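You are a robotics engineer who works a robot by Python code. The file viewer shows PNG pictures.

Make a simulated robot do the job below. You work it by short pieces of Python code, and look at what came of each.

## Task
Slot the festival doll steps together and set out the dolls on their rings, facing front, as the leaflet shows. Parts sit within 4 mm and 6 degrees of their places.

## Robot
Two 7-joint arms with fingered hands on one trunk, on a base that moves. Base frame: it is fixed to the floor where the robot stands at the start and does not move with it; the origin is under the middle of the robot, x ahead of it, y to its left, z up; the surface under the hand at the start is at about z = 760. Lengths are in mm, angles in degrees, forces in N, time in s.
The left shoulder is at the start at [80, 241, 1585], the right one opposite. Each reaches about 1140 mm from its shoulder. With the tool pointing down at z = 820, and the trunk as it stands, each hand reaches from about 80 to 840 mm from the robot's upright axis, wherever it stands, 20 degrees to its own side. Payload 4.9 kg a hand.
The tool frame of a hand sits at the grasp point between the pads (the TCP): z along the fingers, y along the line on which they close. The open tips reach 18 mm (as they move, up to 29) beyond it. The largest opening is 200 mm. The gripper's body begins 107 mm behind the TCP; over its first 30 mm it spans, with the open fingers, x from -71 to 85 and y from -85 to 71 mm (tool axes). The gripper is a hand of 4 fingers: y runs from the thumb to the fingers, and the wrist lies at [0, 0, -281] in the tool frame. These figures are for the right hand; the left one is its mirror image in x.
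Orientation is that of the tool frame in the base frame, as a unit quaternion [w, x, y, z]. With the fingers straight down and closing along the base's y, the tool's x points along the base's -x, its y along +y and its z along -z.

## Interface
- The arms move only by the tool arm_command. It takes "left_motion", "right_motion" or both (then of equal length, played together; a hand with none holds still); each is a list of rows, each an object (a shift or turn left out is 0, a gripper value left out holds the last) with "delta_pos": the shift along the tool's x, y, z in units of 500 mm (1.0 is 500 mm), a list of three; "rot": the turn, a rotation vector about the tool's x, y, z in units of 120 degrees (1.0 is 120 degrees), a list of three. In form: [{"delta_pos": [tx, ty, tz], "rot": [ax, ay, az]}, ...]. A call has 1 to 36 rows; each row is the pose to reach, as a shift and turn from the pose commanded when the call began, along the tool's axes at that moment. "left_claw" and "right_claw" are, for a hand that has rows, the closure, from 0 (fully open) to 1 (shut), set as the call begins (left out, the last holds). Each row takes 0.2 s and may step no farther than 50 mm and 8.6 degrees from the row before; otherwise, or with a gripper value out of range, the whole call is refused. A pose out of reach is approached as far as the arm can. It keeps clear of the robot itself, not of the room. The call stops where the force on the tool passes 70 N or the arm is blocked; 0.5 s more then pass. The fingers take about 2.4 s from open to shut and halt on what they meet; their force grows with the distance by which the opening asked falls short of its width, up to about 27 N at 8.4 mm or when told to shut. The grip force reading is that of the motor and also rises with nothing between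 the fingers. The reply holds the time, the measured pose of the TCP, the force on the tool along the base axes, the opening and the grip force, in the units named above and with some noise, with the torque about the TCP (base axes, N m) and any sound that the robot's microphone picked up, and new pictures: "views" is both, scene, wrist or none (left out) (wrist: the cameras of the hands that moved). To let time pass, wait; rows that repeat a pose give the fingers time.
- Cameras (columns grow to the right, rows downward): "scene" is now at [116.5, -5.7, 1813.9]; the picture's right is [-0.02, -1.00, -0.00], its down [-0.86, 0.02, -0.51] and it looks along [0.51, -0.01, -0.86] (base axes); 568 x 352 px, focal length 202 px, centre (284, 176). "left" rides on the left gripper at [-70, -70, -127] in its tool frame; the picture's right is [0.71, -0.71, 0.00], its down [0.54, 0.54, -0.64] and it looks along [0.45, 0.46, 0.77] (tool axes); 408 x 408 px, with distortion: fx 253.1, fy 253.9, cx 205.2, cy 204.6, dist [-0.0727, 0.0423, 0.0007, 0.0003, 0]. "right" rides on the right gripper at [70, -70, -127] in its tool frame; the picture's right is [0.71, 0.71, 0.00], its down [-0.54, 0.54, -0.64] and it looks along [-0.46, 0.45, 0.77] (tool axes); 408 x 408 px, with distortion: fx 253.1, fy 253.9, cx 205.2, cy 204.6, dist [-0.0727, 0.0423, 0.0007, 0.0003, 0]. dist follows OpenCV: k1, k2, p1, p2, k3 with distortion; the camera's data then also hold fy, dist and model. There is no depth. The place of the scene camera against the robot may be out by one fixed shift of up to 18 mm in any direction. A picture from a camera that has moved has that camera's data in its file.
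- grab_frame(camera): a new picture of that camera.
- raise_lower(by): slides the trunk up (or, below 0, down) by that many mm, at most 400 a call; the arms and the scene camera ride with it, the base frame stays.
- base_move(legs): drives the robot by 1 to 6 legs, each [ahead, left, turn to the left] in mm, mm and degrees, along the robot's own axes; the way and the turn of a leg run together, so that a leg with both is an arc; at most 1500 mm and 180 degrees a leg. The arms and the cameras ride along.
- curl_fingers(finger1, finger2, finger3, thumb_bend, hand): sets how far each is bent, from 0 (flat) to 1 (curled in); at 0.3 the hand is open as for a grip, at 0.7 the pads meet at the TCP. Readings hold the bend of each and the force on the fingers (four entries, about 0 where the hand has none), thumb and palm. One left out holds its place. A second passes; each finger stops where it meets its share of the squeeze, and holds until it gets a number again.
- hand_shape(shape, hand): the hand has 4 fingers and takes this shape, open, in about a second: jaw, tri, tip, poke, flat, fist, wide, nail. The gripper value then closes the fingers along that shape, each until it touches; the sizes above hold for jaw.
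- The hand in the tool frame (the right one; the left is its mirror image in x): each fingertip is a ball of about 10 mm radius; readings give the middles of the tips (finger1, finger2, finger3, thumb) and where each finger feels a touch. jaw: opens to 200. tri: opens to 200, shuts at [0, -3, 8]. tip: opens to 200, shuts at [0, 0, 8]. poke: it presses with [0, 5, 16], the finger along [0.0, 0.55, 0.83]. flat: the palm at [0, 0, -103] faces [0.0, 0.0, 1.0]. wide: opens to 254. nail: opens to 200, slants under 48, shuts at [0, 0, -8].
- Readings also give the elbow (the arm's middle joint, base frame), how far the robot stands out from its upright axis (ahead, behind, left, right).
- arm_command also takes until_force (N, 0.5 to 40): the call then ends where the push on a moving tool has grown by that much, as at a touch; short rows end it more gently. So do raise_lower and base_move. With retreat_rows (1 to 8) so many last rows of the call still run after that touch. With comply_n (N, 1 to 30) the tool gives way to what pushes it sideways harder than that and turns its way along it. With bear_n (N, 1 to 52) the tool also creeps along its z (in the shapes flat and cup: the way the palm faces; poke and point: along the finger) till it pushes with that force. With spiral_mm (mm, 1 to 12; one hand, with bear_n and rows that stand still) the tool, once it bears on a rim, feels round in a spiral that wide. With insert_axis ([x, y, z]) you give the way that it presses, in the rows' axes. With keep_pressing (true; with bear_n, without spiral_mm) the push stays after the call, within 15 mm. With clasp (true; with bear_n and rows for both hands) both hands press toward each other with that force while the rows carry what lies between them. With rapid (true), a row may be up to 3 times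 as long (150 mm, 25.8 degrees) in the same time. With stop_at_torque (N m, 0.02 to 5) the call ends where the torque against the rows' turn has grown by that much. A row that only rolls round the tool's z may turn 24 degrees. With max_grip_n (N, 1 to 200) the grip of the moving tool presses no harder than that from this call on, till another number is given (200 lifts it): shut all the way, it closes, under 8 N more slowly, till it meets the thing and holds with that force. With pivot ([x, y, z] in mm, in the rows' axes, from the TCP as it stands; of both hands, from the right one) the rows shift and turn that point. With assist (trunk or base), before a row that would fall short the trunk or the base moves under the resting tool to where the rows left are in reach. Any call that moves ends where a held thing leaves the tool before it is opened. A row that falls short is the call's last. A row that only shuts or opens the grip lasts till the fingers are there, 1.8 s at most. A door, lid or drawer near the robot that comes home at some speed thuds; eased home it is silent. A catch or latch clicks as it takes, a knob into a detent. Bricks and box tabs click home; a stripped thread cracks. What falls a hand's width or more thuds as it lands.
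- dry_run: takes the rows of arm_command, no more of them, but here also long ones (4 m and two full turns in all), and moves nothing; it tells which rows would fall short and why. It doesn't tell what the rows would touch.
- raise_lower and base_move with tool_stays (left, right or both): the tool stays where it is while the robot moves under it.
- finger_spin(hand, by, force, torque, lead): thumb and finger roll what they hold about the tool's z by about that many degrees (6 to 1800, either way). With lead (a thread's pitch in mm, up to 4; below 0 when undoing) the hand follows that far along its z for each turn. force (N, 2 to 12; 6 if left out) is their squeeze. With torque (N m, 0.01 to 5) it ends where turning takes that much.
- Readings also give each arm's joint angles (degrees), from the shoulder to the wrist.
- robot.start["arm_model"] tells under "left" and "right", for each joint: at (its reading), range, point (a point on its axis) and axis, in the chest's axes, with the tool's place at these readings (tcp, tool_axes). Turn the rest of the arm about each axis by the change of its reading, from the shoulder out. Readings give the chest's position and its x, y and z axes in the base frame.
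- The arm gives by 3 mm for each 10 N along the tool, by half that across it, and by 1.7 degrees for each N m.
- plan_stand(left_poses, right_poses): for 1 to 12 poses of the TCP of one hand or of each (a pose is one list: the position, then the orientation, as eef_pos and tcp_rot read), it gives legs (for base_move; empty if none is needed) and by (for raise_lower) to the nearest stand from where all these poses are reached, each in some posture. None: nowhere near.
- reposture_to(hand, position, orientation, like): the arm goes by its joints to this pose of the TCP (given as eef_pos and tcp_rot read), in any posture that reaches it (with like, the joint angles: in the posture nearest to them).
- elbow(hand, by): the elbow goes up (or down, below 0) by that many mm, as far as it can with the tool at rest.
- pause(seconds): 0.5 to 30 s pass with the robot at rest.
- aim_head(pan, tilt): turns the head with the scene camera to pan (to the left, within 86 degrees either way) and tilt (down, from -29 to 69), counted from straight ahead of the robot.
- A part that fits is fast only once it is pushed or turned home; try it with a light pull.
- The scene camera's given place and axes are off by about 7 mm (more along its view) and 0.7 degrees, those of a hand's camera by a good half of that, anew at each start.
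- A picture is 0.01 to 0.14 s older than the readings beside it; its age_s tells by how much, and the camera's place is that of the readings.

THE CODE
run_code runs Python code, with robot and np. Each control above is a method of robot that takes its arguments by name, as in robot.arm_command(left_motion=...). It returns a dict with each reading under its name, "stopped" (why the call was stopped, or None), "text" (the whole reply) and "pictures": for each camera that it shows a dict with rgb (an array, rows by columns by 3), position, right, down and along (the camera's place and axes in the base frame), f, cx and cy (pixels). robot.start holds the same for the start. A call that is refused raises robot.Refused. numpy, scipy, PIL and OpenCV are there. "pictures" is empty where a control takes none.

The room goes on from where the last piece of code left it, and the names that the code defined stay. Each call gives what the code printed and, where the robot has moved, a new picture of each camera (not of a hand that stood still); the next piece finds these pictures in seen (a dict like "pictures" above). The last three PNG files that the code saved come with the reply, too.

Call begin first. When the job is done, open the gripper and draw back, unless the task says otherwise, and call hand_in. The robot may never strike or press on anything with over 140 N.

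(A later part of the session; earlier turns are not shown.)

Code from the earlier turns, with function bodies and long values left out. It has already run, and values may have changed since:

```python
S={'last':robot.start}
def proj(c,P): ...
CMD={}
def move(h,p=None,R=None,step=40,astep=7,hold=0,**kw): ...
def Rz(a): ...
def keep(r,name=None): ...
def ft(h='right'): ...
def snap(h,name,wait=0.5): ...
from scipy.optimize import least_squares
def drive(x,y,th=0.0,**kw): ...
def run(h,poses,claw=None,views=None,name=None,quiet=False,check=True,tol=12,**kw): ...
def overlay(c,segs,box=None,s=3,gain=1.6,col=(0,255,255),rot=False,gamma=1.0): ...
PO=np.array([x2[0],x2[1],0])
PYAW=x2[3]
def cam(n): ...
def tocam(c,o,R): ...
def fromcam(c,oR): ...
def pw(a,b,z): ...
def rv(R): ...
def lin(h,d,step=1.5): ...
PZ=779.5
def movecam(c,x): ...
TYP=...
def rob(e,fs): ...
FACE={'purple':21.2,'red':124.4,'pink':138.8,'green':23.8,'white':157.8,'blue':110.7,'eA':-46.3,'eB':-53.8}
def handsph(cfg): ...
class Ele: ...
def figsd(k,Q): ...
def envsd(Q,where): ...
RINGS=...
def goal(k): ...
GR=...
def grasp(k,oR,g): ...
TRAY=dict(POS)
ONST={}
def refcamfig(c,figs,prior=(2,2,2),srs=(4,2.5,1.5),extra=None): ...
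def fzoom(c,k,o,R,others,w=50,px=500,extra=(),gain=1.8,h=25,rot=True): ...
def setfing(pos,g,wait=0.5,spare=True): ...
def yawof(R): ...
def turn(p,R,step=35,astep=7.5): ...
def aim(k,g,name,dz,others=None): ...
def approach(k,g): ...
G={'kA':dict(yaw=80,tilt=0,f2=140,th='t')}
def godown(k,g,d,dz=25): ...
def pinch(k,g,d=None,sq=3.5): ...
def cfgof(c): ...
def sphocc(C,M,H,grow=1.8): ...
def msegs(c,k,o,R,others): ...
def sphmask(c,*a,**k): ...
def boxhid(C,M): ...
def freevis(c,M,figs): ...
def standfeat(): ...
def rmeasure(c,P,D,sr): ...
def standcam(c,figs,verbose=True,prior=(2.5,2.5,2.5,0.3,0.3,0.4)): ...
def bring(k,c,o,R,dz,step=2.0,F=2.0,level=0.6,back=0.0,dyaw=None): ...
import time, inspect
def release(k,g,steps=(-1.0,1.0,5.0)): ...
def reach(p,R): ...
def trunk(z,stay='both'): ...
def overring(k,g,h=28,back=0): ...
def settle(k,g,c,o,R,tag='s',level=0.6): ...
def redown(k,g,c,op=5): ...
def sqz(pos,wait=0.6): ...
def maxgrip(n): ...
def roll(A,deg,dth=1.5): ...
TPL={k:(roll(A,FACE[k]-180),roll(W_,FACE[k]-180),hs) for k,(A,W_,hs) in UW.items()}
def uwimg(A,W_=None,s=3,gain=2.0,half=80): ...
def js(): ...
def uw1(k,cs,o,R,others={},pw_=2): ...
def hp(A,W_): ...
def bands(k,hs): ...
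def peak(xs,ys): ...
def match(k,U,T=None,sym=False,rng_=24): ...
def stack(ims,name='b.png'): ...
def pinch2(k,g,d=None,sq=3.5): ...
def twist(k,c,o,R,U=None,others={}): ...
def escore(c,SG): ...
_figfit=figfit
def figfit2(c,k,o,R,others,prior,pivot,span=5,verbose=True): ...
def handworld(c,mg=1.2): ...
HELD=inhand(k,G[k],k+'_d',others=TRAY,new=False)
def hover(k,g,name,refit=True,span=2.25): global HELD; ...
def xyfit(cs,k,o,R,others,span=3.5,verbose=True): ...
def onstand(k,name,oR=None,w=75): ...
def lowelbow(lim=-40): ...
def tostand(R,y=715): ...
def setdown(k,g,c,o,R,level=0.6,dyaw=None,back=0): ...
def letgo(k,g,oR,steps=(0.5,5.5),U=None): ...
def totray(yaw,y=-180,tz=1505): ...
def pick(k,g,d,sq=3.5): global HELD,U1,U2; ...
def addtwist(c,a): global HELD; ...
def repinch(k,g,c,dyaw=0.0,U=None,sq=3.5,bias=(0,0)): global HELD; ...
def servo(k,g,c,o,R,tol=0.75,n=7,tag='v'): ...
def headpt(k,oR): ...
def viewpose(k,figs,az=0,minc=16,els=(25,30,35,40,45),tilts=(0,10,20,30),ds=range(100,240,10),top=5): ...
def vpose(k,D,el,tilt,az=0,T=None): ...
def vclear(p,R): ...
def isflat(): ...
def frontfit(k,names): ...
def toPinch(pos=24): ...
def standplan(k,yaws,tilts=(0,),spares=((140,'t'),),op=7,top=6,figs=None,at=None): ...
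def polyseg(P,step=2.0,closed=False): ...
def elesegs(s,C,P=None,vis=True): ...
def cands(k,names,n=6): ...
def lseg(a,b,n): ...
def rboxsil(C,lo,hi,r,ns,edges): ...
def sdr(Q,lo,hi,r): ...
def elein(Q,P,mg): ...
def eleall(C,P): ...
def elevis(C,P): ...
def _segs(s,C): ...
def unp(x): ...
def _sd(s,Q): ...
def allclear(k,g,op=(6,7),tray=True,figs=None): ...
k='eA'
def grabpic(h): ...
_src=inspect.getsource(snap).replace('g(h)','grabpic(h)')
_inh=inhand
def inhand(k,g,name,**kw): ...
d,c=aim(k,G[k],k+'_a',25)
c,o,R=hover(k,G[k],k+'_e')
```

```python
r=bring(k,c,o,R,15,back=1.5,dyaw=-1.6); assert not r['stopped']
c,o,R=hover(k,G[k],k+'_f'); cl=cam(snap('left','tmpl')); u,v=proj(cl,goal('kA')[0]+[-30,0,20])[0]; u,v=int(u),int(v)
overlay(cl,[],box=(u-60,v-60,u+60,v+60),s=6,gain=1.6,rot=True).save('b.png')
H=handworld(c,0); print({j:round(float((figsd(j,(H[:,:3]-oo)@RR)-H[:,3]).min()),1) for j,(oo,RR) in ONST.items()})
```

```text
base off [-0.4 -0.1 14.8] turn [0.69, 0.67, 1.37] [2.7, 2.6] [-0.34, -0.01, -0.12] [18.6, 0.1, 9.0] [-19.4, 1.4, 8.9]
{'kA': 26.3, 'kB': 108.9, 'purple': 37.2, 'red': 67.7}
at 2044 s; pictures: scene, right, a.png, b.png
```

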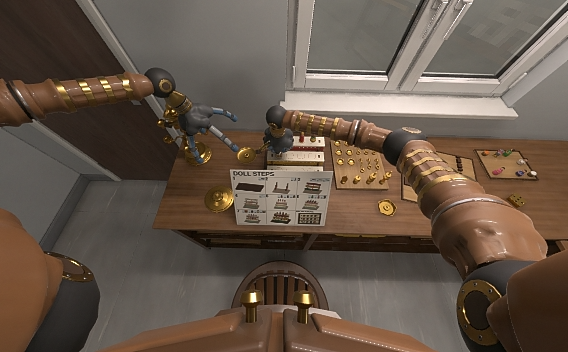

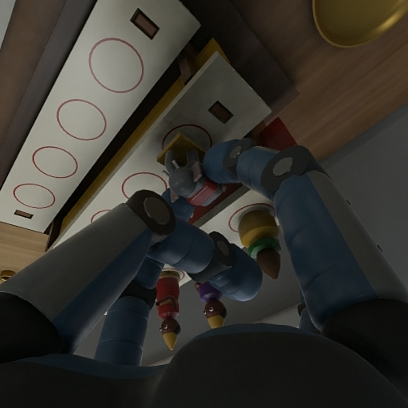

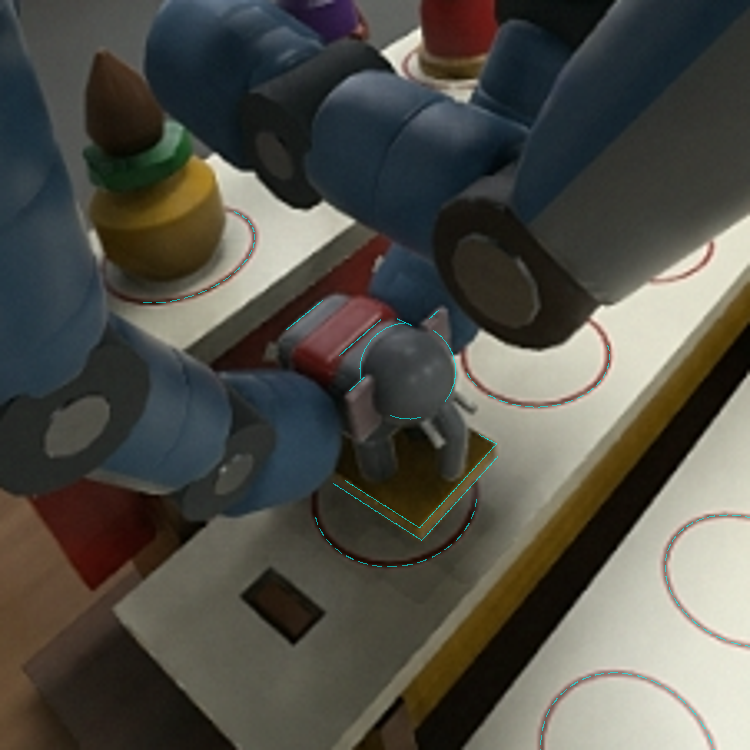

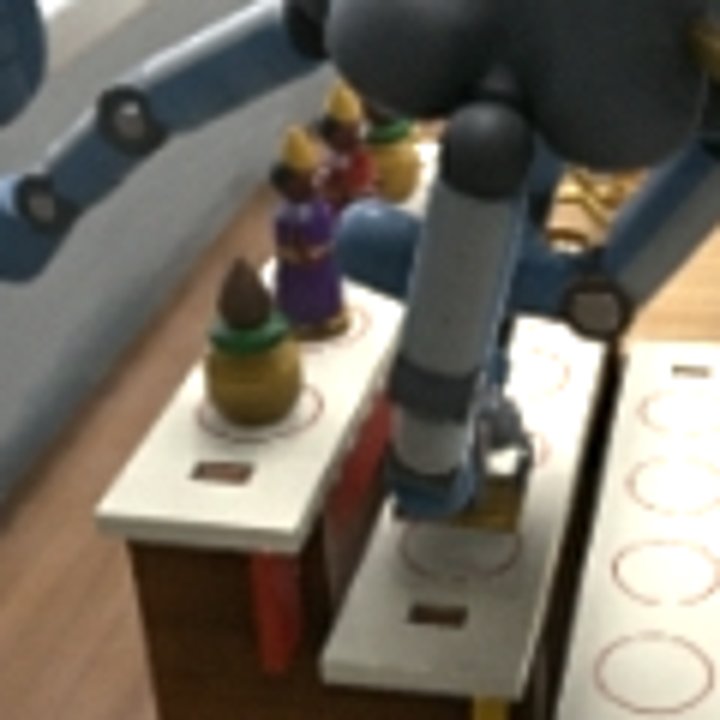

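```python
c,o,R=setdown(k,G[k],c,o,R,dyaw=-0.3)
e=o-goal(k)[0]
if np.hypot(*e[:2])<1.2 and e[2]<1.0: c=letgo(k,G[k],(o,R))
```

```text
base off [ 0.1 -0.4  3.3] turn [0.8, 0.7, 1.07] [2.7, 2.7] [0.38, -0.36, -0.05] [18.6, 0.1, 9.0] [-19.4, 1.4, 8.9]
base off [-0.1 -0.6  0.3] turn [0.63, 0.5, 1.01] [2.7, 2.5] [-0.02, 0.23, -0.66] [18.6, 0.1, 9.0] [-19.4, 1.4, 8.9]
pos 20.7 0.0 0.0 [-0.39, 0.17, 0.14] [22.7, 0.4, 8.1] [-23.5, 0.0, 8.0] None
pos 25.7 0.0 0.1 [0.12, -0.1, 0.01] [26.9, -0.1, 7.9] [-27.3, 0.1, 7.6] None
eA fit [0.01, 0.05, -0.01, -0.0, -0.0, -2.54] n [72] med 0.27
eA stands off [-2.1  0.9 -0. ] turn [-0.0, -0.0, -1.53]
eA fit [0.33, 0.09, -0.01, -0.0, -0.0, -1.76] n [87] med 0.3
eA stands off [-2.3  1.  -0. ] turn [-0.0, -0.0, -3.29]
at 2058 s; pictures: scene, right, a.png
```

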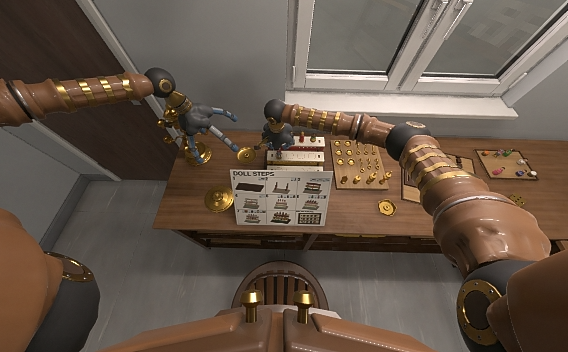

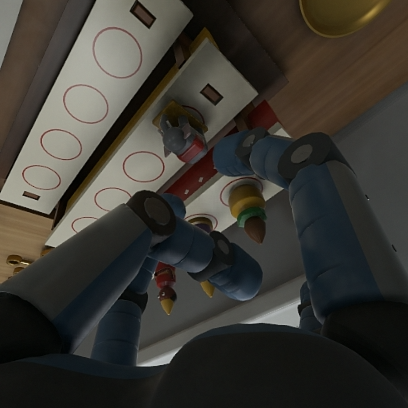

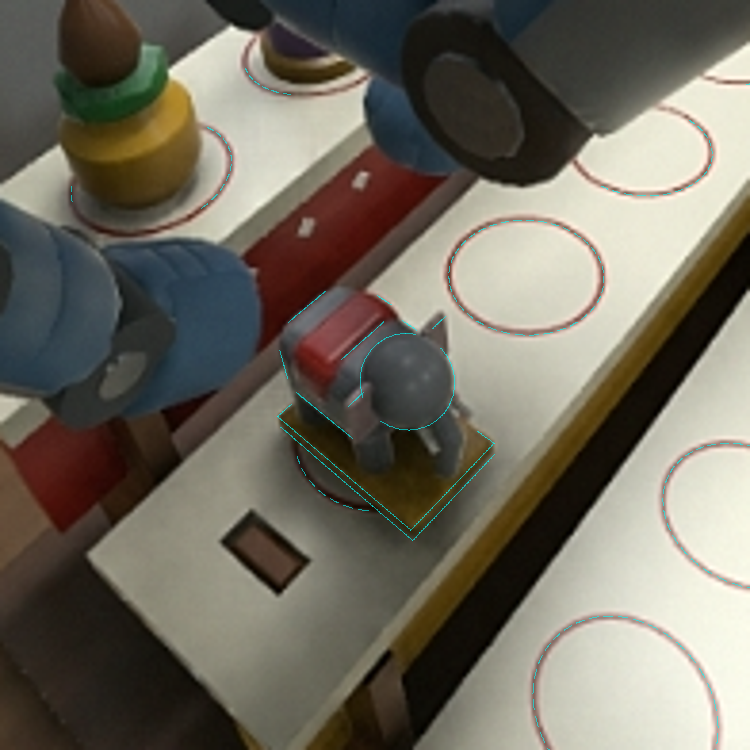

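```python
def hover(k,g,name,refit=True,span=2.25,zfix=None):
    global HELD
    c=cam(snap('right',name)); o,R=fromcam(c,HELD); pv=np.array(g.get('at',GR[TYP[k]][0]),float)
    c=standcam(c,{**ONST,k:(o,R)},verbose=False); o,R=fromcam(c,HELD); go,gR=goal(k)
    if zfix is not None:
        u=c['position']-(o+R@[0,0,15]); dz=go[2]+zfix-o[2]; print('   depth fix',round(dz,1)); o=o+u/u[2]*dz
    if refit: o,R=figfit2(c,k,o,R,ONST,(0.7,0.7,0.03,1.5,1.5,3 if TYP[k]=='ele' else 0.01),pv,span=span,verbose=False)
    HELD=tocam(c,o,R)
    q=S['last']; print('base off',(Rz(-PYAW)@(o-go)).round(1),'turn',rv(R@gR.T),q['right_finger forces'][0:3:2],q['right_mean force'],q['right_fingertips'][0],q['right_fingertips'][2])
    fzoom(c,k,o,R,ONST,w=75,px=750,extra=c['rings'],gain=1.4).save('a.png'); return c,o,R
def fzmean(t=0.8): return keep(robot.pause(seconds=t))['right_mean force'][2]
def touchdown(k,g,c,o,R):
    f0=fzmean(1.0); dz=(o-goal(k)[0])[2]
    if dz>1.6: run('right',lin('right',[0,0,1.2-dz],0.5),until_force=2.0,quiet=True)
    for i in range(8):
        f=fzmean(0.8)-f0
        if f>0.55: break
        run('right',lin('right',[0,0,-0.6],0.6),quiet=True)
    print('touch force',round(f,2),'steps',i)
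    return hover(k,g,k+'_t',zfix=0.0 if f>0.55 else None)+(f0,)
def servo(k,g,c,o,R,tol=0.75,n=7,tag='v',touch=True):
    go,gR=goal(k); f0=-0.25
    if touch: c,o,R,f0=touchdown(k,g,c,o,R)
    for i in range(n):
        e=o-go; exy=np.hypot(*e[:2]); fz=S['last']['right_mean force'][2]-f0; down_=fz>0.6 or e[2]<0.2
        if (exy<tol and e[2]<0.35) or (down_ and exy<1.4*tol): break
        if down_: d=[0,0,1.0+max(0,fz)*0.3]
        elif exy>=tol: d=[-e[0]*0.75,-e[1]*0.75,(0.6-e[2])*0.85]
        else: d=[-e[0]*0.3,-e[1]*0.3,0.0-e[2]]
        q=run('right',lin('right',d,0.5),until_force=2.0,quiet=True); keep(robot.pause(seconds=0.5))
        c,o,R=hover(k,g,k+'_'+tag)
    return c,o,R
_xy=xyfit
def xyfit(cs,k,o,R,others,span=3.5,verbose=True):
    o,R=_xy(cs,k,o,R,others,span,verbose and TYP[k]!='ele')
    if TYP[k]=='ele':
        best=max((sum(escore(c,o+[a,b,0]+msg@(R@Rz(t)).T) for c,msg in zip(cs,MS)),a,b,t) for MS in [[msegs(c,k,o,R,others) for c in cs]] for a in (-1,-0.5,0,0.5,1) for b in (-1,-0.5,0,0.5,1) for t in np.arange(-6,6.1,1.0))
        o,R=_figfit(cs,k,o+[best[1],best[2],0],R@Rz(best[3]),others,prior=(2,2,0.1,0.01,0.01,6),srs=(1.5,1.25,1.0,1.0),verbose=verbose)
    return o,R
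for ns in (['eA_r1'],['eA_r2'],['eA_r1','eA_r2']):
    cs=[standcam(cam(n),ONST,verbose=False) for n in ns]; o,R=xyfit(cs,k,*ONST[k],ONST); print((Rz(-PYAW)@(o-goal(k)[0])).round(1),rv(R@goal(k)[1].T))
ONST[k]=(o,R); stack([fzoom(c_,k,o,R,ONST,w=40,px=700,extra=c_['rings'],gain=2.0,h=15) for c_ in cs],'a.png')
```

```text
eA fit [-0.04, 0.02, -0.02, -0.0, -0.0, 0.18] n [72] med 0.32
[-2.   0.8 -0. ] [-0.0, -0.0, -2.28]
eA fit [0.49, -0.0, -0.01, -0.0, -0.0, -0.96] n [82] med 0.29
[-2.3  1.1 -0. ] [-0.0, -0.0, -3.93]
eA fit [0.01, -0.02, -0.02, -0.0, -0.0, -0.81] n [74, 83] med 0.31
[-2.1  0.9 -0.1] [-0.0, -0.0, -2.71]
at 2058 s; pictures: a.png
```

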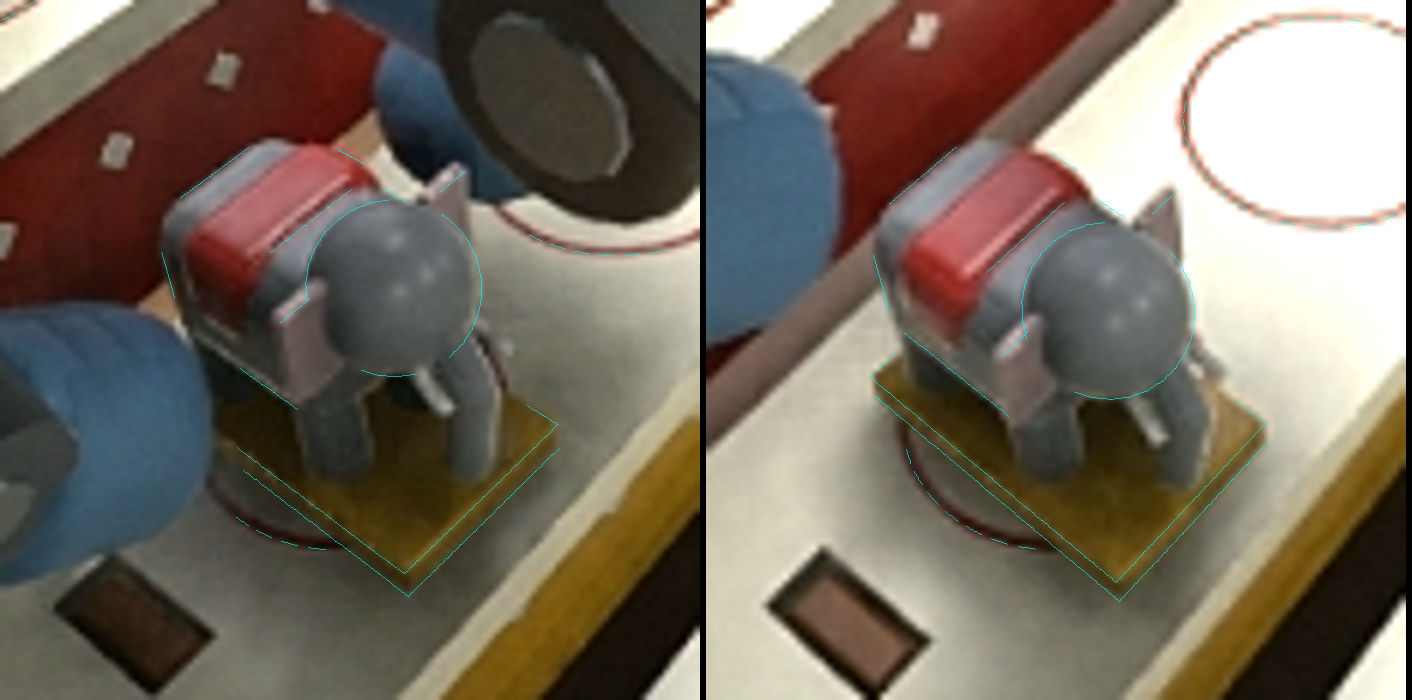

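```python
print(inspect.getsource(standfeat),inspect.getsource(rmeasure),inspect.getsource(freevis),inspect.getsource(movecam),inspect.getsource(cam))
def standbundle(items,iters=(3,1.5,1.5)):
    RP0,RD0,ID=standfeat(); ti=np.round((RP0[:,2]-PZ-8)/45-1).astype(int); n=len(items); x=np.zeros(12+6*n); cs=[standcam(cam(nm),f,verbose=False) for nm,f in items]; VI=[np.nonzero(freevis(c,RP0,f))[0] for c,(nm,f) in zip(cs,items)]
    def pts(x):
        T=x[:12].reshape(3,4)[ti]; L=RP0-PO; return RP0+T[:,:3]+np.radians(T[:,3:4])*np.c_[-L[:,1],L[:,0]-(-62+62*ti),0*ti]
    for sr in iters:
        P_=pts(x); OB=[]
        for i,c in enumerate(cs):
            J,uv,nn=rmeasure(movecam(c,x[12+6*i:18+6*i]),P_[VI[i]],RD0[VI[i]],sr); OB.append((VI[i][J],uv,nn))
        def ee(x):
            P_=pts(x); return np.concatenate([((proj(movecam(c,x[12+6*i:18+6*i]),P_[I])-uv)*nn).sum(1) for i,(c,(I,uv,nn)) in enumerate(zip(cs,OB))])
        pr=np.r_[[1,1,1,0.5]*2,[0.01]*4,[1.5,1.5,1.5,0.3,0.3,0.3]*n]
        x=least_squares(lambda x:np.r_[rob(ee(x),0.4),x/pr],x,max_nfev=6).x; print(np.median(np.abs(ee(x))).round(3),len(ee(x)))
    print(x[:12].reshape(3,4).round(2)); return x
top={j:ONST[j] for j in ('kA','kB','purple','red')}
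x=standbundle([('kA_k',{'kA':ONST['kA']}),('kB_r2',top),('purple_r2',top),('red_r2',top),('kA_r2',top),('eA_r1',ONST),('eA_r2',ONST),('f_red',top)])
```

```text
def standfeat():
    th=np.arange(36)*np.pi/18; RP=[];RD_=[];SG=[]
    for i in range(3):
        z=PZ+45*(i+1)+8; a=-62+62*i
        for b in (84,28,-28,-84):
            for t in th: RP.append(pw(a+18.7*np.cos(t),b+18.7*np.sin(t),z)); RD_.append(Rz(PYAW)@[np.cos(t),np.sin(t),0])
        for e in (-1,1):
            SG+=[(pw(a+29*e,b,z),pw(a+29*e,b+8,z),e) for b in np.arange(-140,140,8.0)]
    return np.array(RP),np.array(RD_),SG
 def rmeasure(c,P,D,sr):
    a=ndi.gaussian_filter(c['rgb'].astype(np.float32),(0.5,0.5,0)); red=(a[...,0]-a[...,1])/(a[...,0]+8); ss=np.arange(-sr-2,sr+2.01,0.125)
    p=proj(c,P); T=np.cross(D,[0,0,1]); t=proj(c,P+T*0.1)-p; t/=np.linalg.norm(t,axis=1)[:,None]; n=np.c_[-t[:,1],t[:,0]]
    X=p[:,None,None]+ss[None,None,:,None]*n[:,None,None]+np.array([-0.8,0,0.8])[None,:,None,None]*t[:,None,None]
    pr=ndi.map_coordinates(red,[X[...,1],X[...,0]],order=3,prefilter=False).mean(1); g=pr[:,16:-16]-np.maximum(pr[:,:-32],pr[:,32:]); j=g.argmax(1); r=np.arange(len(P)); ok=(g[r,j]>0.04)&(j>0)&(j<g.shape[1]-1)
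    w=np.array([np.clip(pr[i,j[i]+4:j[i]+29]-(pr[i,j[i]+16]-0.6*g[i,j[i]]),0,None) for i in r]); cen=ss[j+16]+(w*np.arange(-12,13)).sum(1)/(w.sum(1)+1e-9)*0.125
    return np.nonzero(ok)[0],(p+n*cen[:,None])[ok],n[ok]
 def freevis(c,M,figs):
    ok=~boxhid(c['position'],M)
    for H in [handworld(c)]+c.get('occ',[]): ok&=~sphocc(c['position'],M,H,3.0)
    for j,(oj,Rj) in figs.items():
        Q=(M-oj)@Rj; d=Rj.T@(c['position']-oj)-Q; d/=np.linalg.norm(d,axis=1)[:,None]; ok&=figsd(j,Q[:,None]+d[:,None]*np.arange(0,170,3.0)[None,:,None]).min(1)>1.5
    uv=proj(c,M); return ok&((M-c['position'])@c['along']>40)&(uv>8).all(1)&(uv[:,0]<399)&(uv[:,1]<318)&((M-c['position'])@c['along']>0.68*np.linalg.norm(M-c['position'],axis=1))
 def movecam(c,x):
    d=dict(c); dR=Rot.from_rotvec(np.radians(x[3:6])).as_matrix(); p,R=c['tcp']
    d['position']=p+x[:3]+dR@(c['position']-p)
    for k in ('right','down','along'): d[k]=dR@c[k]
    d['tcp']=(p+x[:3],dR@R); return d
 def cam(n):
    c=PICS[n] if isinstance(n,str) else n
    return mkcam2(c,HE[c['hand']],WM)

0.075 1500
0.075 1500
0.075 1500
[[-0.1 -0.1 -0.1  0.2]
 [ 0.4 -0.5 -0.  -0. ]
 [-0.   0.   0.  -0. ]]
at 2058 s; pictures: none, as the robot has not moved
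```

```python
TOFF=x[:12].reshape(3,4).copy(); _sf=standfeat; _RP,_RD,_SG=_sf(); _ti=np.round((_RP[:,2]-PZ-8)/45-1).astype(int); _L=_RP-PO
_RP=_RP+TOFF[_ti,:3]+np.radians(TOFF[_ti,3:4])*np.c_[-_L[:,1],_L[:,0]-(-62+62*_ti),0*_ti]
def standfeat(): return _RP,_RD,_SG
def goal(k):
    i,b=RINGS[k]; return pw(-62+62*i,b,PZ+45*(i+1)+8)+np.r_[TOFF[i,:2]*0.7,0],Rz(PYAW+(180 if k in FACE else 0))
def repinch(k,g,c,dyaw=0.0,U=None,sq=3.5,level=0.5):
    global HELD
    d,c=redown(k,g,c)
    if np.abs(d).max()>0.9:
        run('right',lin('right',d*0.8,1.0),quiet=True); c=onstand(k,k+'_d3'); print('off',(grasp(k,ONST[k],g)[0]-c['tcp'][0]).round(1))
    if dyaw is None: dyaw=rv(goal(k)[1]@ONST[k][1].T)[2]; print('dyaw',dyaw)
    HELD=tocam(c,*ONST[k]); maxgrip(5); f=pinch2(k,g,None,sq); assert f>1.3
    c,o,R=hover(k,g,k+'_p',zfix=0.0)
    run('right',lin('right',[0,0,3.0],0.7),quiet=True); keep(robot.pause(seconds=0.5)); c,o,R=hover(k,g,k+'_p')
    if k in TPL: twist(k,c,o,R,U)
    r=bring(k,c,o,R,1.8,step=1.0,level=level,dyaw=dyaw); keep(robot.pause(seconds=0.5)); c,o,R=hover(k,g,k+'_p')
    return servo(k,g,c,o,R)
c=onstand(k,'tmp'); c,o,R=repinch(k,G[k],c,None)
```

```text
eA fit [0.0, -0.01, -0.01, -0.0, -0.0, 0.03] n [85] med 0.21
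eA stands off [-2.6  1.2 -0. ] turn [-0.0, -0.0, -2.57]
eA fit [0.01, -0.0, -0.01, -0.0, -0.0, 0.0] n [85] med 0.24
eA stands off [-2.6  1.1 -0. ] turn [-0.0, -0.0, -2.52]
eA fit [-0.01, 0.01, -0.01, -0.0, -0.0, 0.14] n [76] med 0.22
eA stands off [-2.7  1.  -0. ] turn [-0.0, -0.0, -2.13]
off [0.2 1.  0.8]
eA fit [0.01, -0.01, -0.02, -0.0, -0.0, -1.04] n [74] med 0.28
eA stands off [-2.5  1.1 -0. ] turn [-0.0, -0.0, -3.12]
off [0.1 0.2 0.1]
dyaw 3.12
pos 21.7 0.0 0.0 [-0.11, -0.24, -0.07] [23.5, 0.2, 8.2] [-22.6, 0.4, 7.6] None
pos 16.7 2.4 2.5 [0.13, 0.25, 0.35] [19.8, 0.7, 8.2] [-19.2, -0.4, 8.8] [[11.4, 0.7, 9.2], None, [-11.9, 0.1, 9.4], None]
   depth fix -0.1
base off [-2.2  0.3 -0.1] turn [-1.79, -0.89, -3.55] [2.4, 2.4] [0.01, 0.26, -0.23] [19.8, 0.7, 8.2] [-19.2, -0.4, 8.8]
base off [-3.6  0.5  3.3] turn [-1.42, -0.56, -2.98] [2.3, 2.3] [-0.17, -0.2, -0.58] [19.8, 0.7, 8.2] [-19.2, -0.4, 8.8]
base off [0.7 0.  1.3] turn [-0.84, -0.57, -0.55] [2.3, 2.2] [-0.26, -0.05, -0.32] [19.8, 0.7, 8.2] [-19.2, -0.4, 8.8]
touch force 2.02 steps 3
   depth fix 0.7
base off [ 0.6  0.1 -0. ] turn [-1.67, -0.92, -1.6] [2.2, 2.0] [0.14, 0.01, 2.55] [19.8, 0.7, 8.2] [-19.2, -0.4, 8.8]
at 2083 s; pictures: scene, right, a.png
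```

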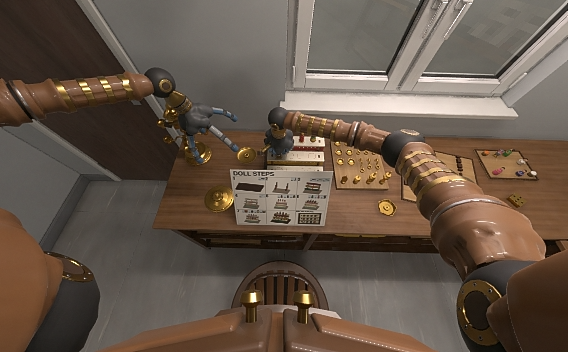

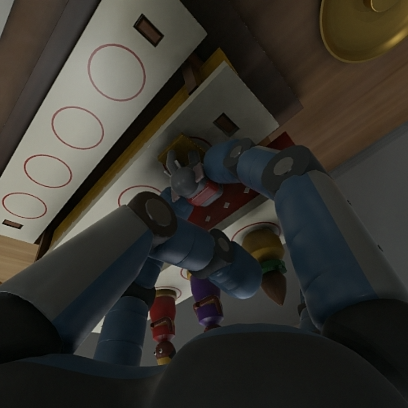

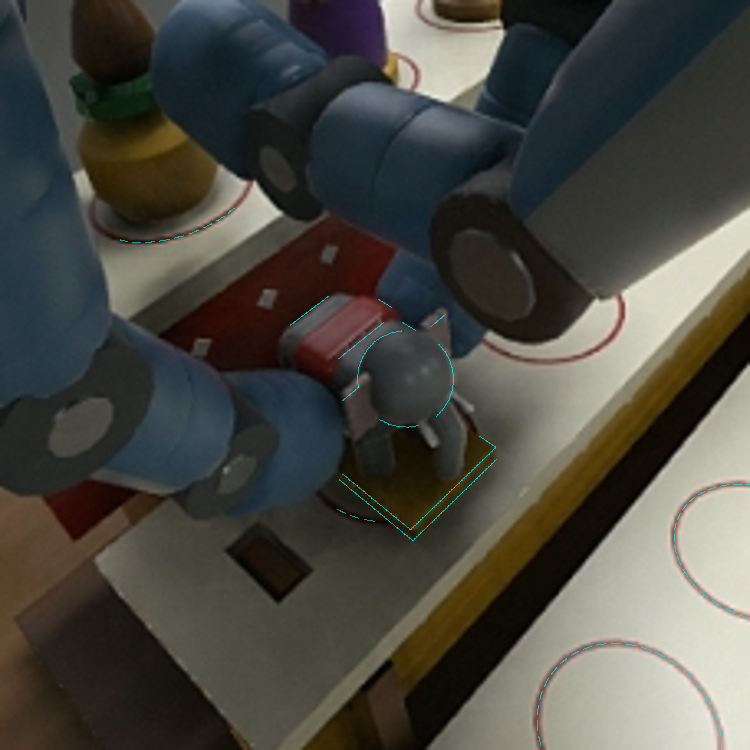

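```python
c=letgo(k,G[k],(o,R))
print([ (j,(Rz(-PYAW)@(xyfit([c],j,*ONST[j],ONST,span=2,verbose=False)[0]-goal(j)[0])).round(1)) for j in ('kA',)])
```

```text
pos 20.7 0.0 0.0 [-0.08, 0.56, 0.05] [22.1, 0.0, 8.0] [-23.9, -0.1, 8.7] None
pos 25.7 0.0 0.0 [-0.05, -0.15, -0.02] [26.8, -0.3, 8.0] [-26.4, -0.3, 8.1] None
eA fit [0.35, -0.25, -0.01, -0.0, -0.0, 0.4] n [71] med 0.23
eA stands off [ 0.1  0.8 -0. ] turn [-0.0, -0.0, 0.8]
eA fit [0.0, -0.01, -0.01, -0.0, -0.0, -0.12] n [84] med 0.19
eA stands off [ 0.2  0.9 -0. ] turn [-0.0, -0.0, -0.01]
[('kA', array([0.6, 1.1, 0. ]))]
at 2091 s; pictures: scene, right, a.png
```

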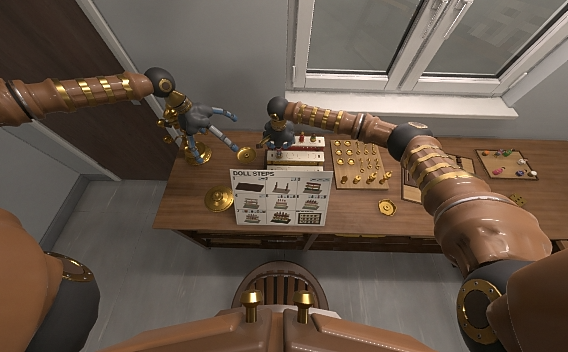

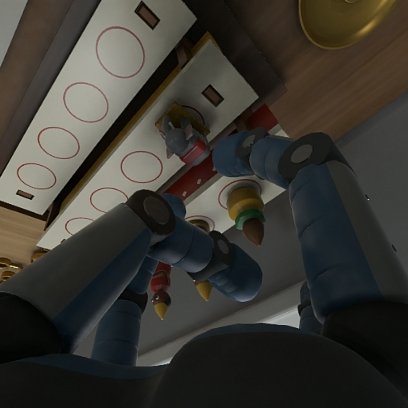

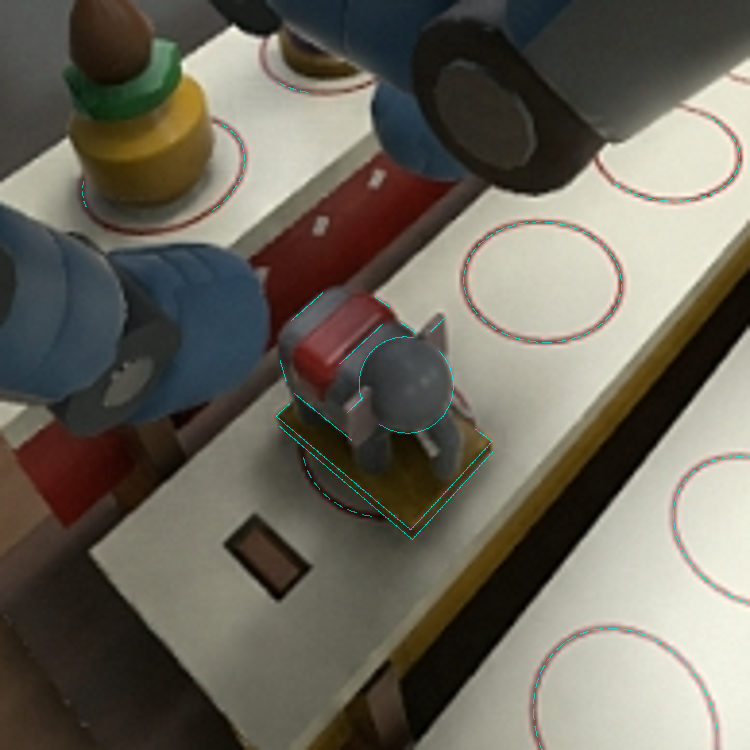

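```python
k='eB'; p,R=grasp(k,TRAY[k],G[k]); maxgrip(20); totray(yawof(R),y=-200,tz=1440)
turn([p[0],p[1],960],R); t=reach(p-[0,0,6],R); print(t[:200])
if 'every row is in reach' in t: d,c=approach(k,G[k]); js()
```

```text
base [39.0, -190.7, -0.6] None L [ 708.2   73.7 1075.7] R [ 743.  -366.8 1086.2]
trunk [48.1, -191.2, 1442.5] None L [ 708.3   73.4 1075.8] R [ 741.6 -366.6 1085.1] [482.7, -694.3, 1409.6]
joints [40.1, 86.6, -95.9, 98.5, 85.5, -84.5, -67.7] elbow [482.7, -694.3, 1409.6] chest 1442.5
right hand would fall short: row 4 (row 4: the arm is stretched; short by 33.0 mm and 0.0 degrees; the last pose is in reach with the trunk moved by -50.0 mm; with assist the robot looks for a place f
at 2109 s; pictures: scene, right, left
```

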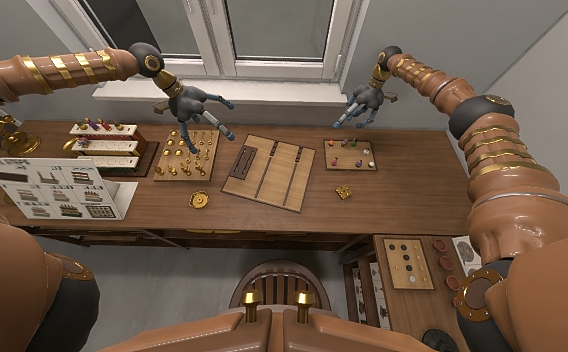

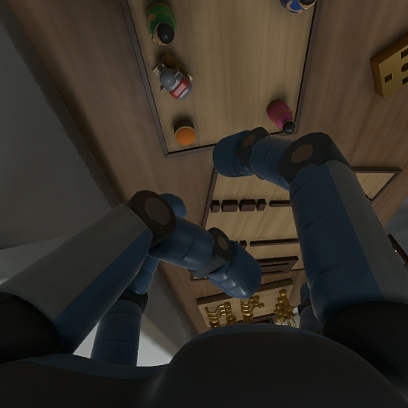

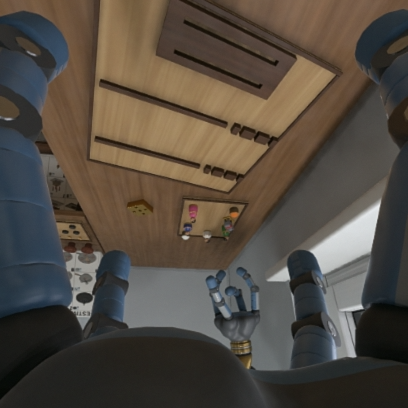

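```python
def standout(): print({a:b for a,b in S['last'].items() if 'stand' in a or 'out' in a or 'extent' in a}, S['last']['left_elbow'])
print(S['last']['text'][-700:])
standout(); trunk(1400); standout(); trunk(1365); standout()
t=reach(p-[0,0,8],R); print(t[:200])
```

```text
_width: 55.5
right_finger_force: 0.1
right_shape: fingers
right_bend: [0.63, 0.0, 0.63, 0.99]
right_finger forces: [0.1, 0.0, 0.1, 0.0, 0.1, 0.0]
right_fingertips: [[26.8, -0.3, 8.0], [0.0, 139.7, -10.3], [-26.4, -0.3, 8.1], [0.1, 34.9, -47.8]]
right_joint angles: [34.3, 75.8, -93.4, 48.0, 93.0, -82.7, -114.2]
right_elbow: [494.3, -650.6, 1330.1]
right joints allow a turn about the tool's z of: [290.0, -50.0]
trunk travel left (down, up): [-458.0, 382.0]
robot x, y, heading: [39.0, -190.7, -0.6]
stands out: [918.0, 300.0, 702.0, 524.0]
chest position: [49.9, -190.6, 1441.7]
chest axes: [[0.9999, -0.0129, -0.0054], [0.0129, 0.9999, -0.0005], [0.0054, 0.0004, 1.0]]
head pan, tilt: [-0.1, 60.0]
{"right joints allow a turn about the tool's z of": [290.0, -50.0], 'stands out': [918.0, 300.0, 702.0, 524.0]} [374.6, 422.9, 1446.3]
trunk [48.4, -192.0, 1400.3] None L [ 707.9   73.3 1075.8] R [ 867.9 -541.6  959. ] [492.9, -661.1, 1310.1]
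{'stands out': [919.0, 300.0, 704.0, 537.0]} [374.1, 423.1, 1431.6]
trunk [49.5, -191.4, 1361.1] None L [ 708.1   72.6 1075.5] R [ 868.9 -541.2  959. ] [494.2, -674.1, 1291.3]
{'stands out': [919.0, 300.0, 705.0, 546.0]} [368.4, 423.8, 1415.6]
every row is in reach
right fingertips at the last pose, as now bent (base frame): [[845.0, -553.0, 787.0], [789.0, -430.0, 834.0], [889.0, -522.0, 787.0], [854.0, -520.0, 850.0]]
at 2113 s; pictures: scene
```

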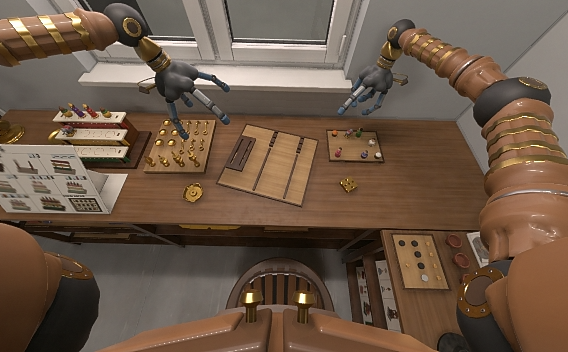

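```python
d,c=approach(k,G[k]); js()
if np.hypot(*d[:2])>2.5: run('right',lin('right',[d[0]*0.7,d[1]*0.7,0],1.0),quiet=True); d,c=aim(k,G[k],k+'_a',25)
```

```text
fingers w=56.6 bend=[0.63, 0.0, 0.63, 0.99] tips=[[26.8, -0.3, 8.0], [0.0, 139.7, -10.3], [-26.4, -0.3, 8.1], [-0.6, 35.0, -49.5]] ff=[0.0, 0.1, 0.1, 0.1, 0.1, 0.1]
fingers w=55.3 bend=[0.63, 0.0, 0.63, 1.0] tips=[[26.8, -0.3, 8.0], [0.0, 139.7, -10.3], [-26.4, -0.3, 8.1], [-0.6, 33.6, -46.9]] ff=[0.0, 0.1, 0.0, 0.1, 0.0, 0.1]
cam shift [0.2 0.3 0.3] from 4 figures
eB fit [0.06, 0.07, -0.07, 0.0, 0.0, -0.04] n [79] med 0.17
off [-0.1 -1.7  0.4] turn [-0.07, -0.36, 0.19]
joints [31.4, 72.8, -95.0, 41.8, 93.1, -79.0, -116.9] elbow [502.2, -625.9, 1225.9] chest 1361.1
at 2122 s; pictures: scene, right, a.png
```

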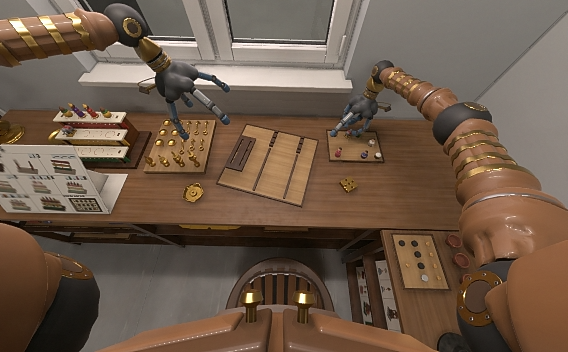

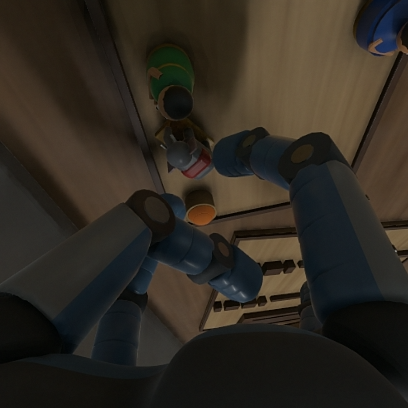

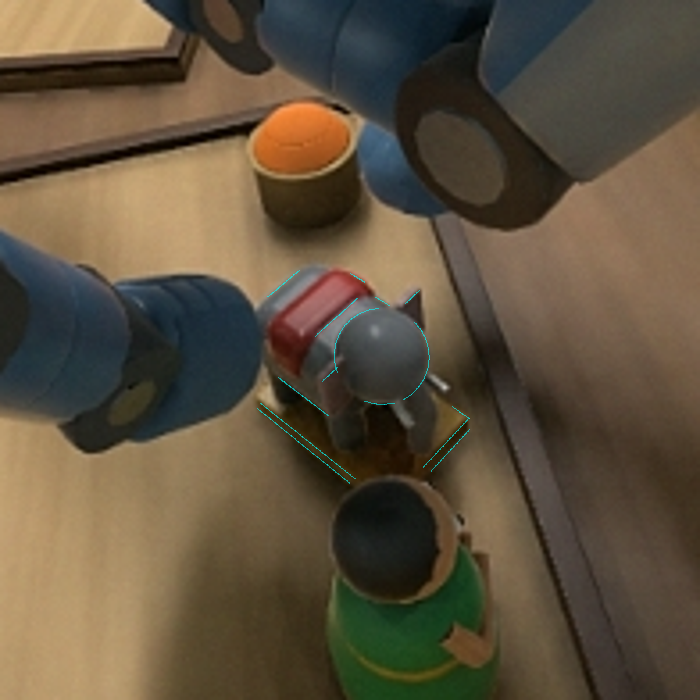

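```python
pick(k,G[k],d); o,R=fromcam(cam(k+'_d'),HELD); print(rv(R@TRAY[k][1].T),(o-TRAY[k][0]).round(1))
```

```text
cam shift [-0.4  0.5 -0.1] from 4 figures
eB fit [0.16, 0.06, -0.05, 0.0, 0.0, 0.3] n [66] med 0.17
off [ 0.1  0.3 -1.2] turn [-0.07, -0.36, 0.53]
pos 21.7 0.1 0.0 [0.33, 0.15, 0.05] [21.7, 0.5, 7.5] [-21.9, 0.4, 7.7] None
pos 16.7 1.5 1.3 [-0.06, -0.29, 0.94] [19.1, 0.3, 8.3] [-19.6, 0.4, 10.1] [[11.2, 0.3, 9.5], None, [-11.3, 0.2, 9.1], None]
pos 15.7 2.5 2.4 [-0.25, -0.13, 0.28] [19.1, 0.3, 8.3] [-19.6, 0.4, 10.1] [[10.8, 0.1, 8.9], None, [-11.2, -0.7, 9.1], None]
eB fit [0.12, -0.17, 0.32, 0.28, -0.13, -0.32] n [64] med 0.22
  coarse -0.5 0.25 score 3.17 -> 3.17 3.19
grip point in tool [-0.5 -0.4  9.4] axis [0.6 0.1] base z 778.3 [2.4, 0.0, 2.3, 0.0, 0.0, 0.0] [[11.0, -0.3, 8.9], None, [-11.9, -0.7, 8.2], None] [0.06, -0.12, -0.49]
[-0.05, 0.63, 0.33] [ 0.8 -2.1 10.8]
at 2138 s; pictures: scene, right, a.png
```

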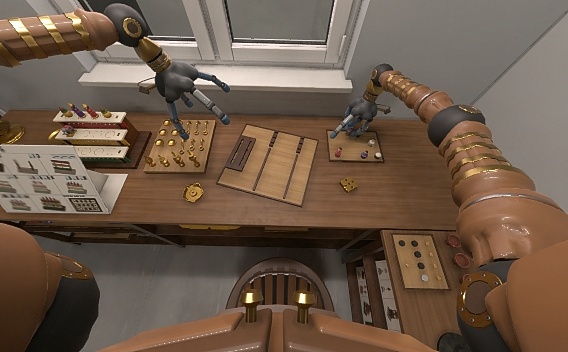

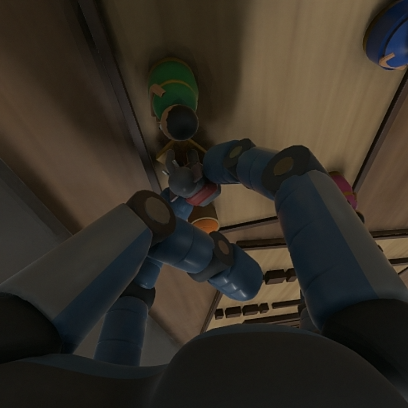

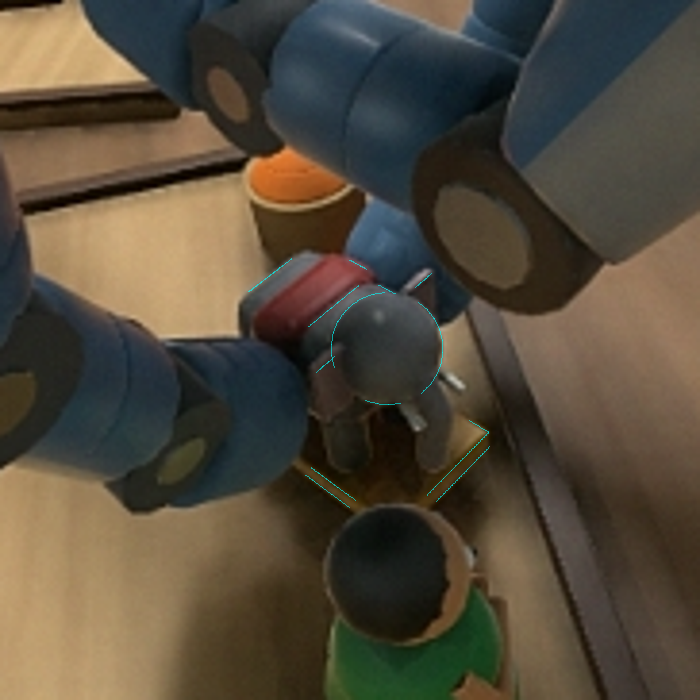

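```python
def tostand(R,y=715):
    run('right',lin('right',[0,0,75],6),quiet=True); p=CMD['right'][0]; b=S['last']['robot x, y, heading']
    move('right',[p[0],p[1],960],step=20,quiet=True); move('right',[770,b[1]-250,1020],step=20,quiet=True); trunk(1505)
    turn([750,b[1]-170,1085],R,step=25,astep=5); lowelbow(); drive(45,y); print(ft('right')); js()
del TRAY[k]; tostand(grasp(k,goal(k),G[k])[1],y=690); overring(k,G[k],h=40,back=4); c,o,R=hover(k,G[k],k+'_e'); js()
```

```text
trunk [50.6, -192.1, 1502.5] None L [ 707.7   72.2 1074.6] R [ 770.  -439.2 1019.5] [456.9, -709.6, 1385.8]
base [44.7, 682.9, -0.5] None L [ 711.3  951.6 1075. ] R [ 756.2  517.8 1085.3]
fingers w=54.8 bend=[0.66, 0.0, 0.66, 0.99] tips=[[19.1, 0.3, 8.3], [0.0, 139.7, -10.3], [-19.6, 0.4, 10.1], [0.0, 34.5, -49.0]] ff=[2.2, 0.1, 2.1, 0.0, 0.0, 0.0]
joints [43.8, 72.6, -93.7, 105.5, 61.1, -85.5, 62.4] elbow [460.1, 171.9, 1368.5] chest 1502.3
base off [-2.6 -1.7 39.6] turn [0.05, -1.06, -0.2] [2.3, 2.3] [-0.21, -0.24, -0.34] [19.1, 0.3, 8.3] [-19.6, 0.4, 10.1]
joints [36.8, 63.7, -99.6, 93.4, 52.1, -76.9, 62.7] elbow [468.1, 231.3, 1302.2] chest 1504.9
at 2166 s; pictures: scene, right, left, a.png
```

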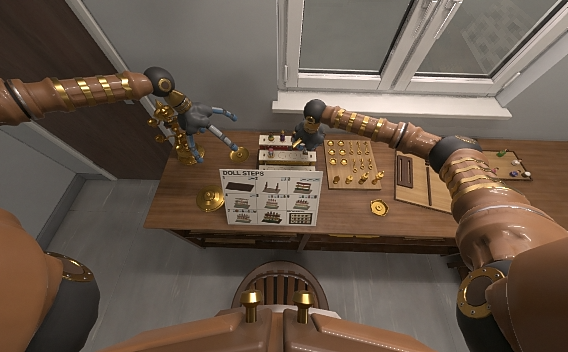

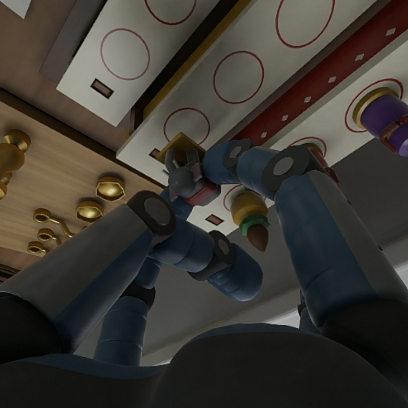

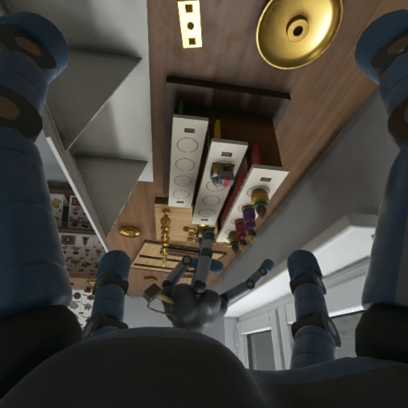

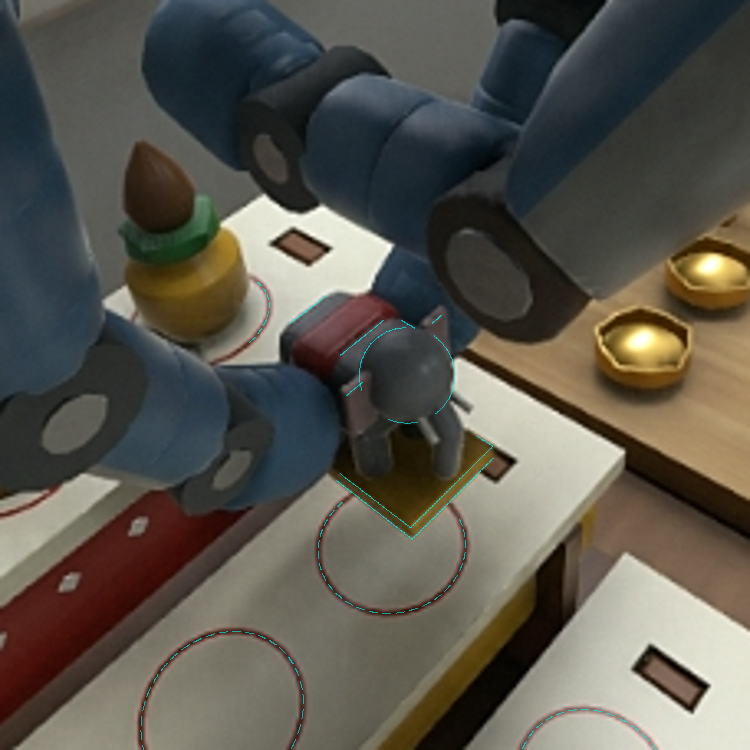

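```python
r=bring(k,c,o,R,15,back=1.5); assert not r['stopped']; c,o,R=hover(k,G[k],k+'_f')
c,o,R=setdown(k,G[k],c,o,R)
e=o-goal(k)[0]
if np.hypot(*e[:2])<1.2 and e[2]<0.6: c=letgo(k,G[k],(o,R))
```

```text
base off [-1.1 -0.5 14.5] turn [-0.29, -0.52, -0.45] [2.3, 2.2] [0.17, -0.34, -0.29] [19.1, 0.3, 8.3] [-19.6, 0.4, 10.1]
base off [ 0.2 -0.   2.8] turn [-0.29, -0.36, 0.33] [2.2, 2.2] [-0.04, 0.29, -0.28] [19.1, 0.3, 8.3] [-19.6, 0.4, 10.1]
touch force 0.76 steps 5
   depth fix 1.0
base off [-0.9  0.8 -0. ] turn [-0.86, -0.92, -0.59] [2.4, 2.3] [-0.11, 0.03, 0.79] [19.1, 0.3, 8.3] [-19.6, 0.4, 10.1]
base off [-0.8  0.7  0.2] turn [-1.43, -1.12, -0.56] [2.3, 2.3] [-0.07, -0.35, -0.3] [19.1, 0.3, 8.3] [-19.6, 0.4, 10.1]
base off [ 0.7 -0.4  0.5] turn [-1.27, -1.19, -0.49] [2.3, 2.4] [0.15, -0.24, -0.28] [19.1, 0.3, 8.3] [-19.6, 0.4, 10.1]
base off [ 0.7 -0.3  0.5] turn [-1.06, -1.32, -0.35] [2.3, 2.4] [0.02, -0.08, 0.07] [19.1, 0.3, 8.3] [-19.6, 0.4, 10.1]
base off [-0.1  0.5  0.6] turn [-1.28, -1.32, -0.53] [2.3, 2.3] [0.03, -0.33, -0.07] [19.1, 0.3, 8.3] [-19.6, 0.4, 10.1]
base off [-0.1  0.5  0.5] turn [-1.27, -1.36, -0.36] [2.4, 2.3] [-0.01, 0.15, -0.07] [19.1, 0.3, 8.3] [-19.6, 0.4, 10.1]
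base off [-0.8 -0.2 -0. ] turn [-1.46, -0.94, -0.41] [2.2, 2.5] [-0.45, 0.11, 0.15] [19.1, 0.3, 8.3] [-19.6, 0.4, 10.1]
pos 20.7 0.1 0.0 [0.14, 0.04, -0.24] [22.1, 0.1, 8.8] [-22.0, -0.3, 8.8] None
pos 25.7 0.0 0.1 [0.25, -0.28, -0.08] [26.9, -0.7, 8.7] [-27.5, 0.4, 7.9] None
eB fit [0.45, 0.04, -0.01, -0.0, -0.0, 0.39] n [75] med 0.31
eB stands off [-1.2  0.3 -0. ] turn [-0.0, -0.0, 1.05]
eB fit [0.0, 0.0, -0.0, -0.0, -0.0, -0.03] n [80] med 0.17
eB stands off [-1.2  0.4 -0. ] turn [-0.0, -0.0, 0.2]
at 2203 s; pictures: scene, a.png
```

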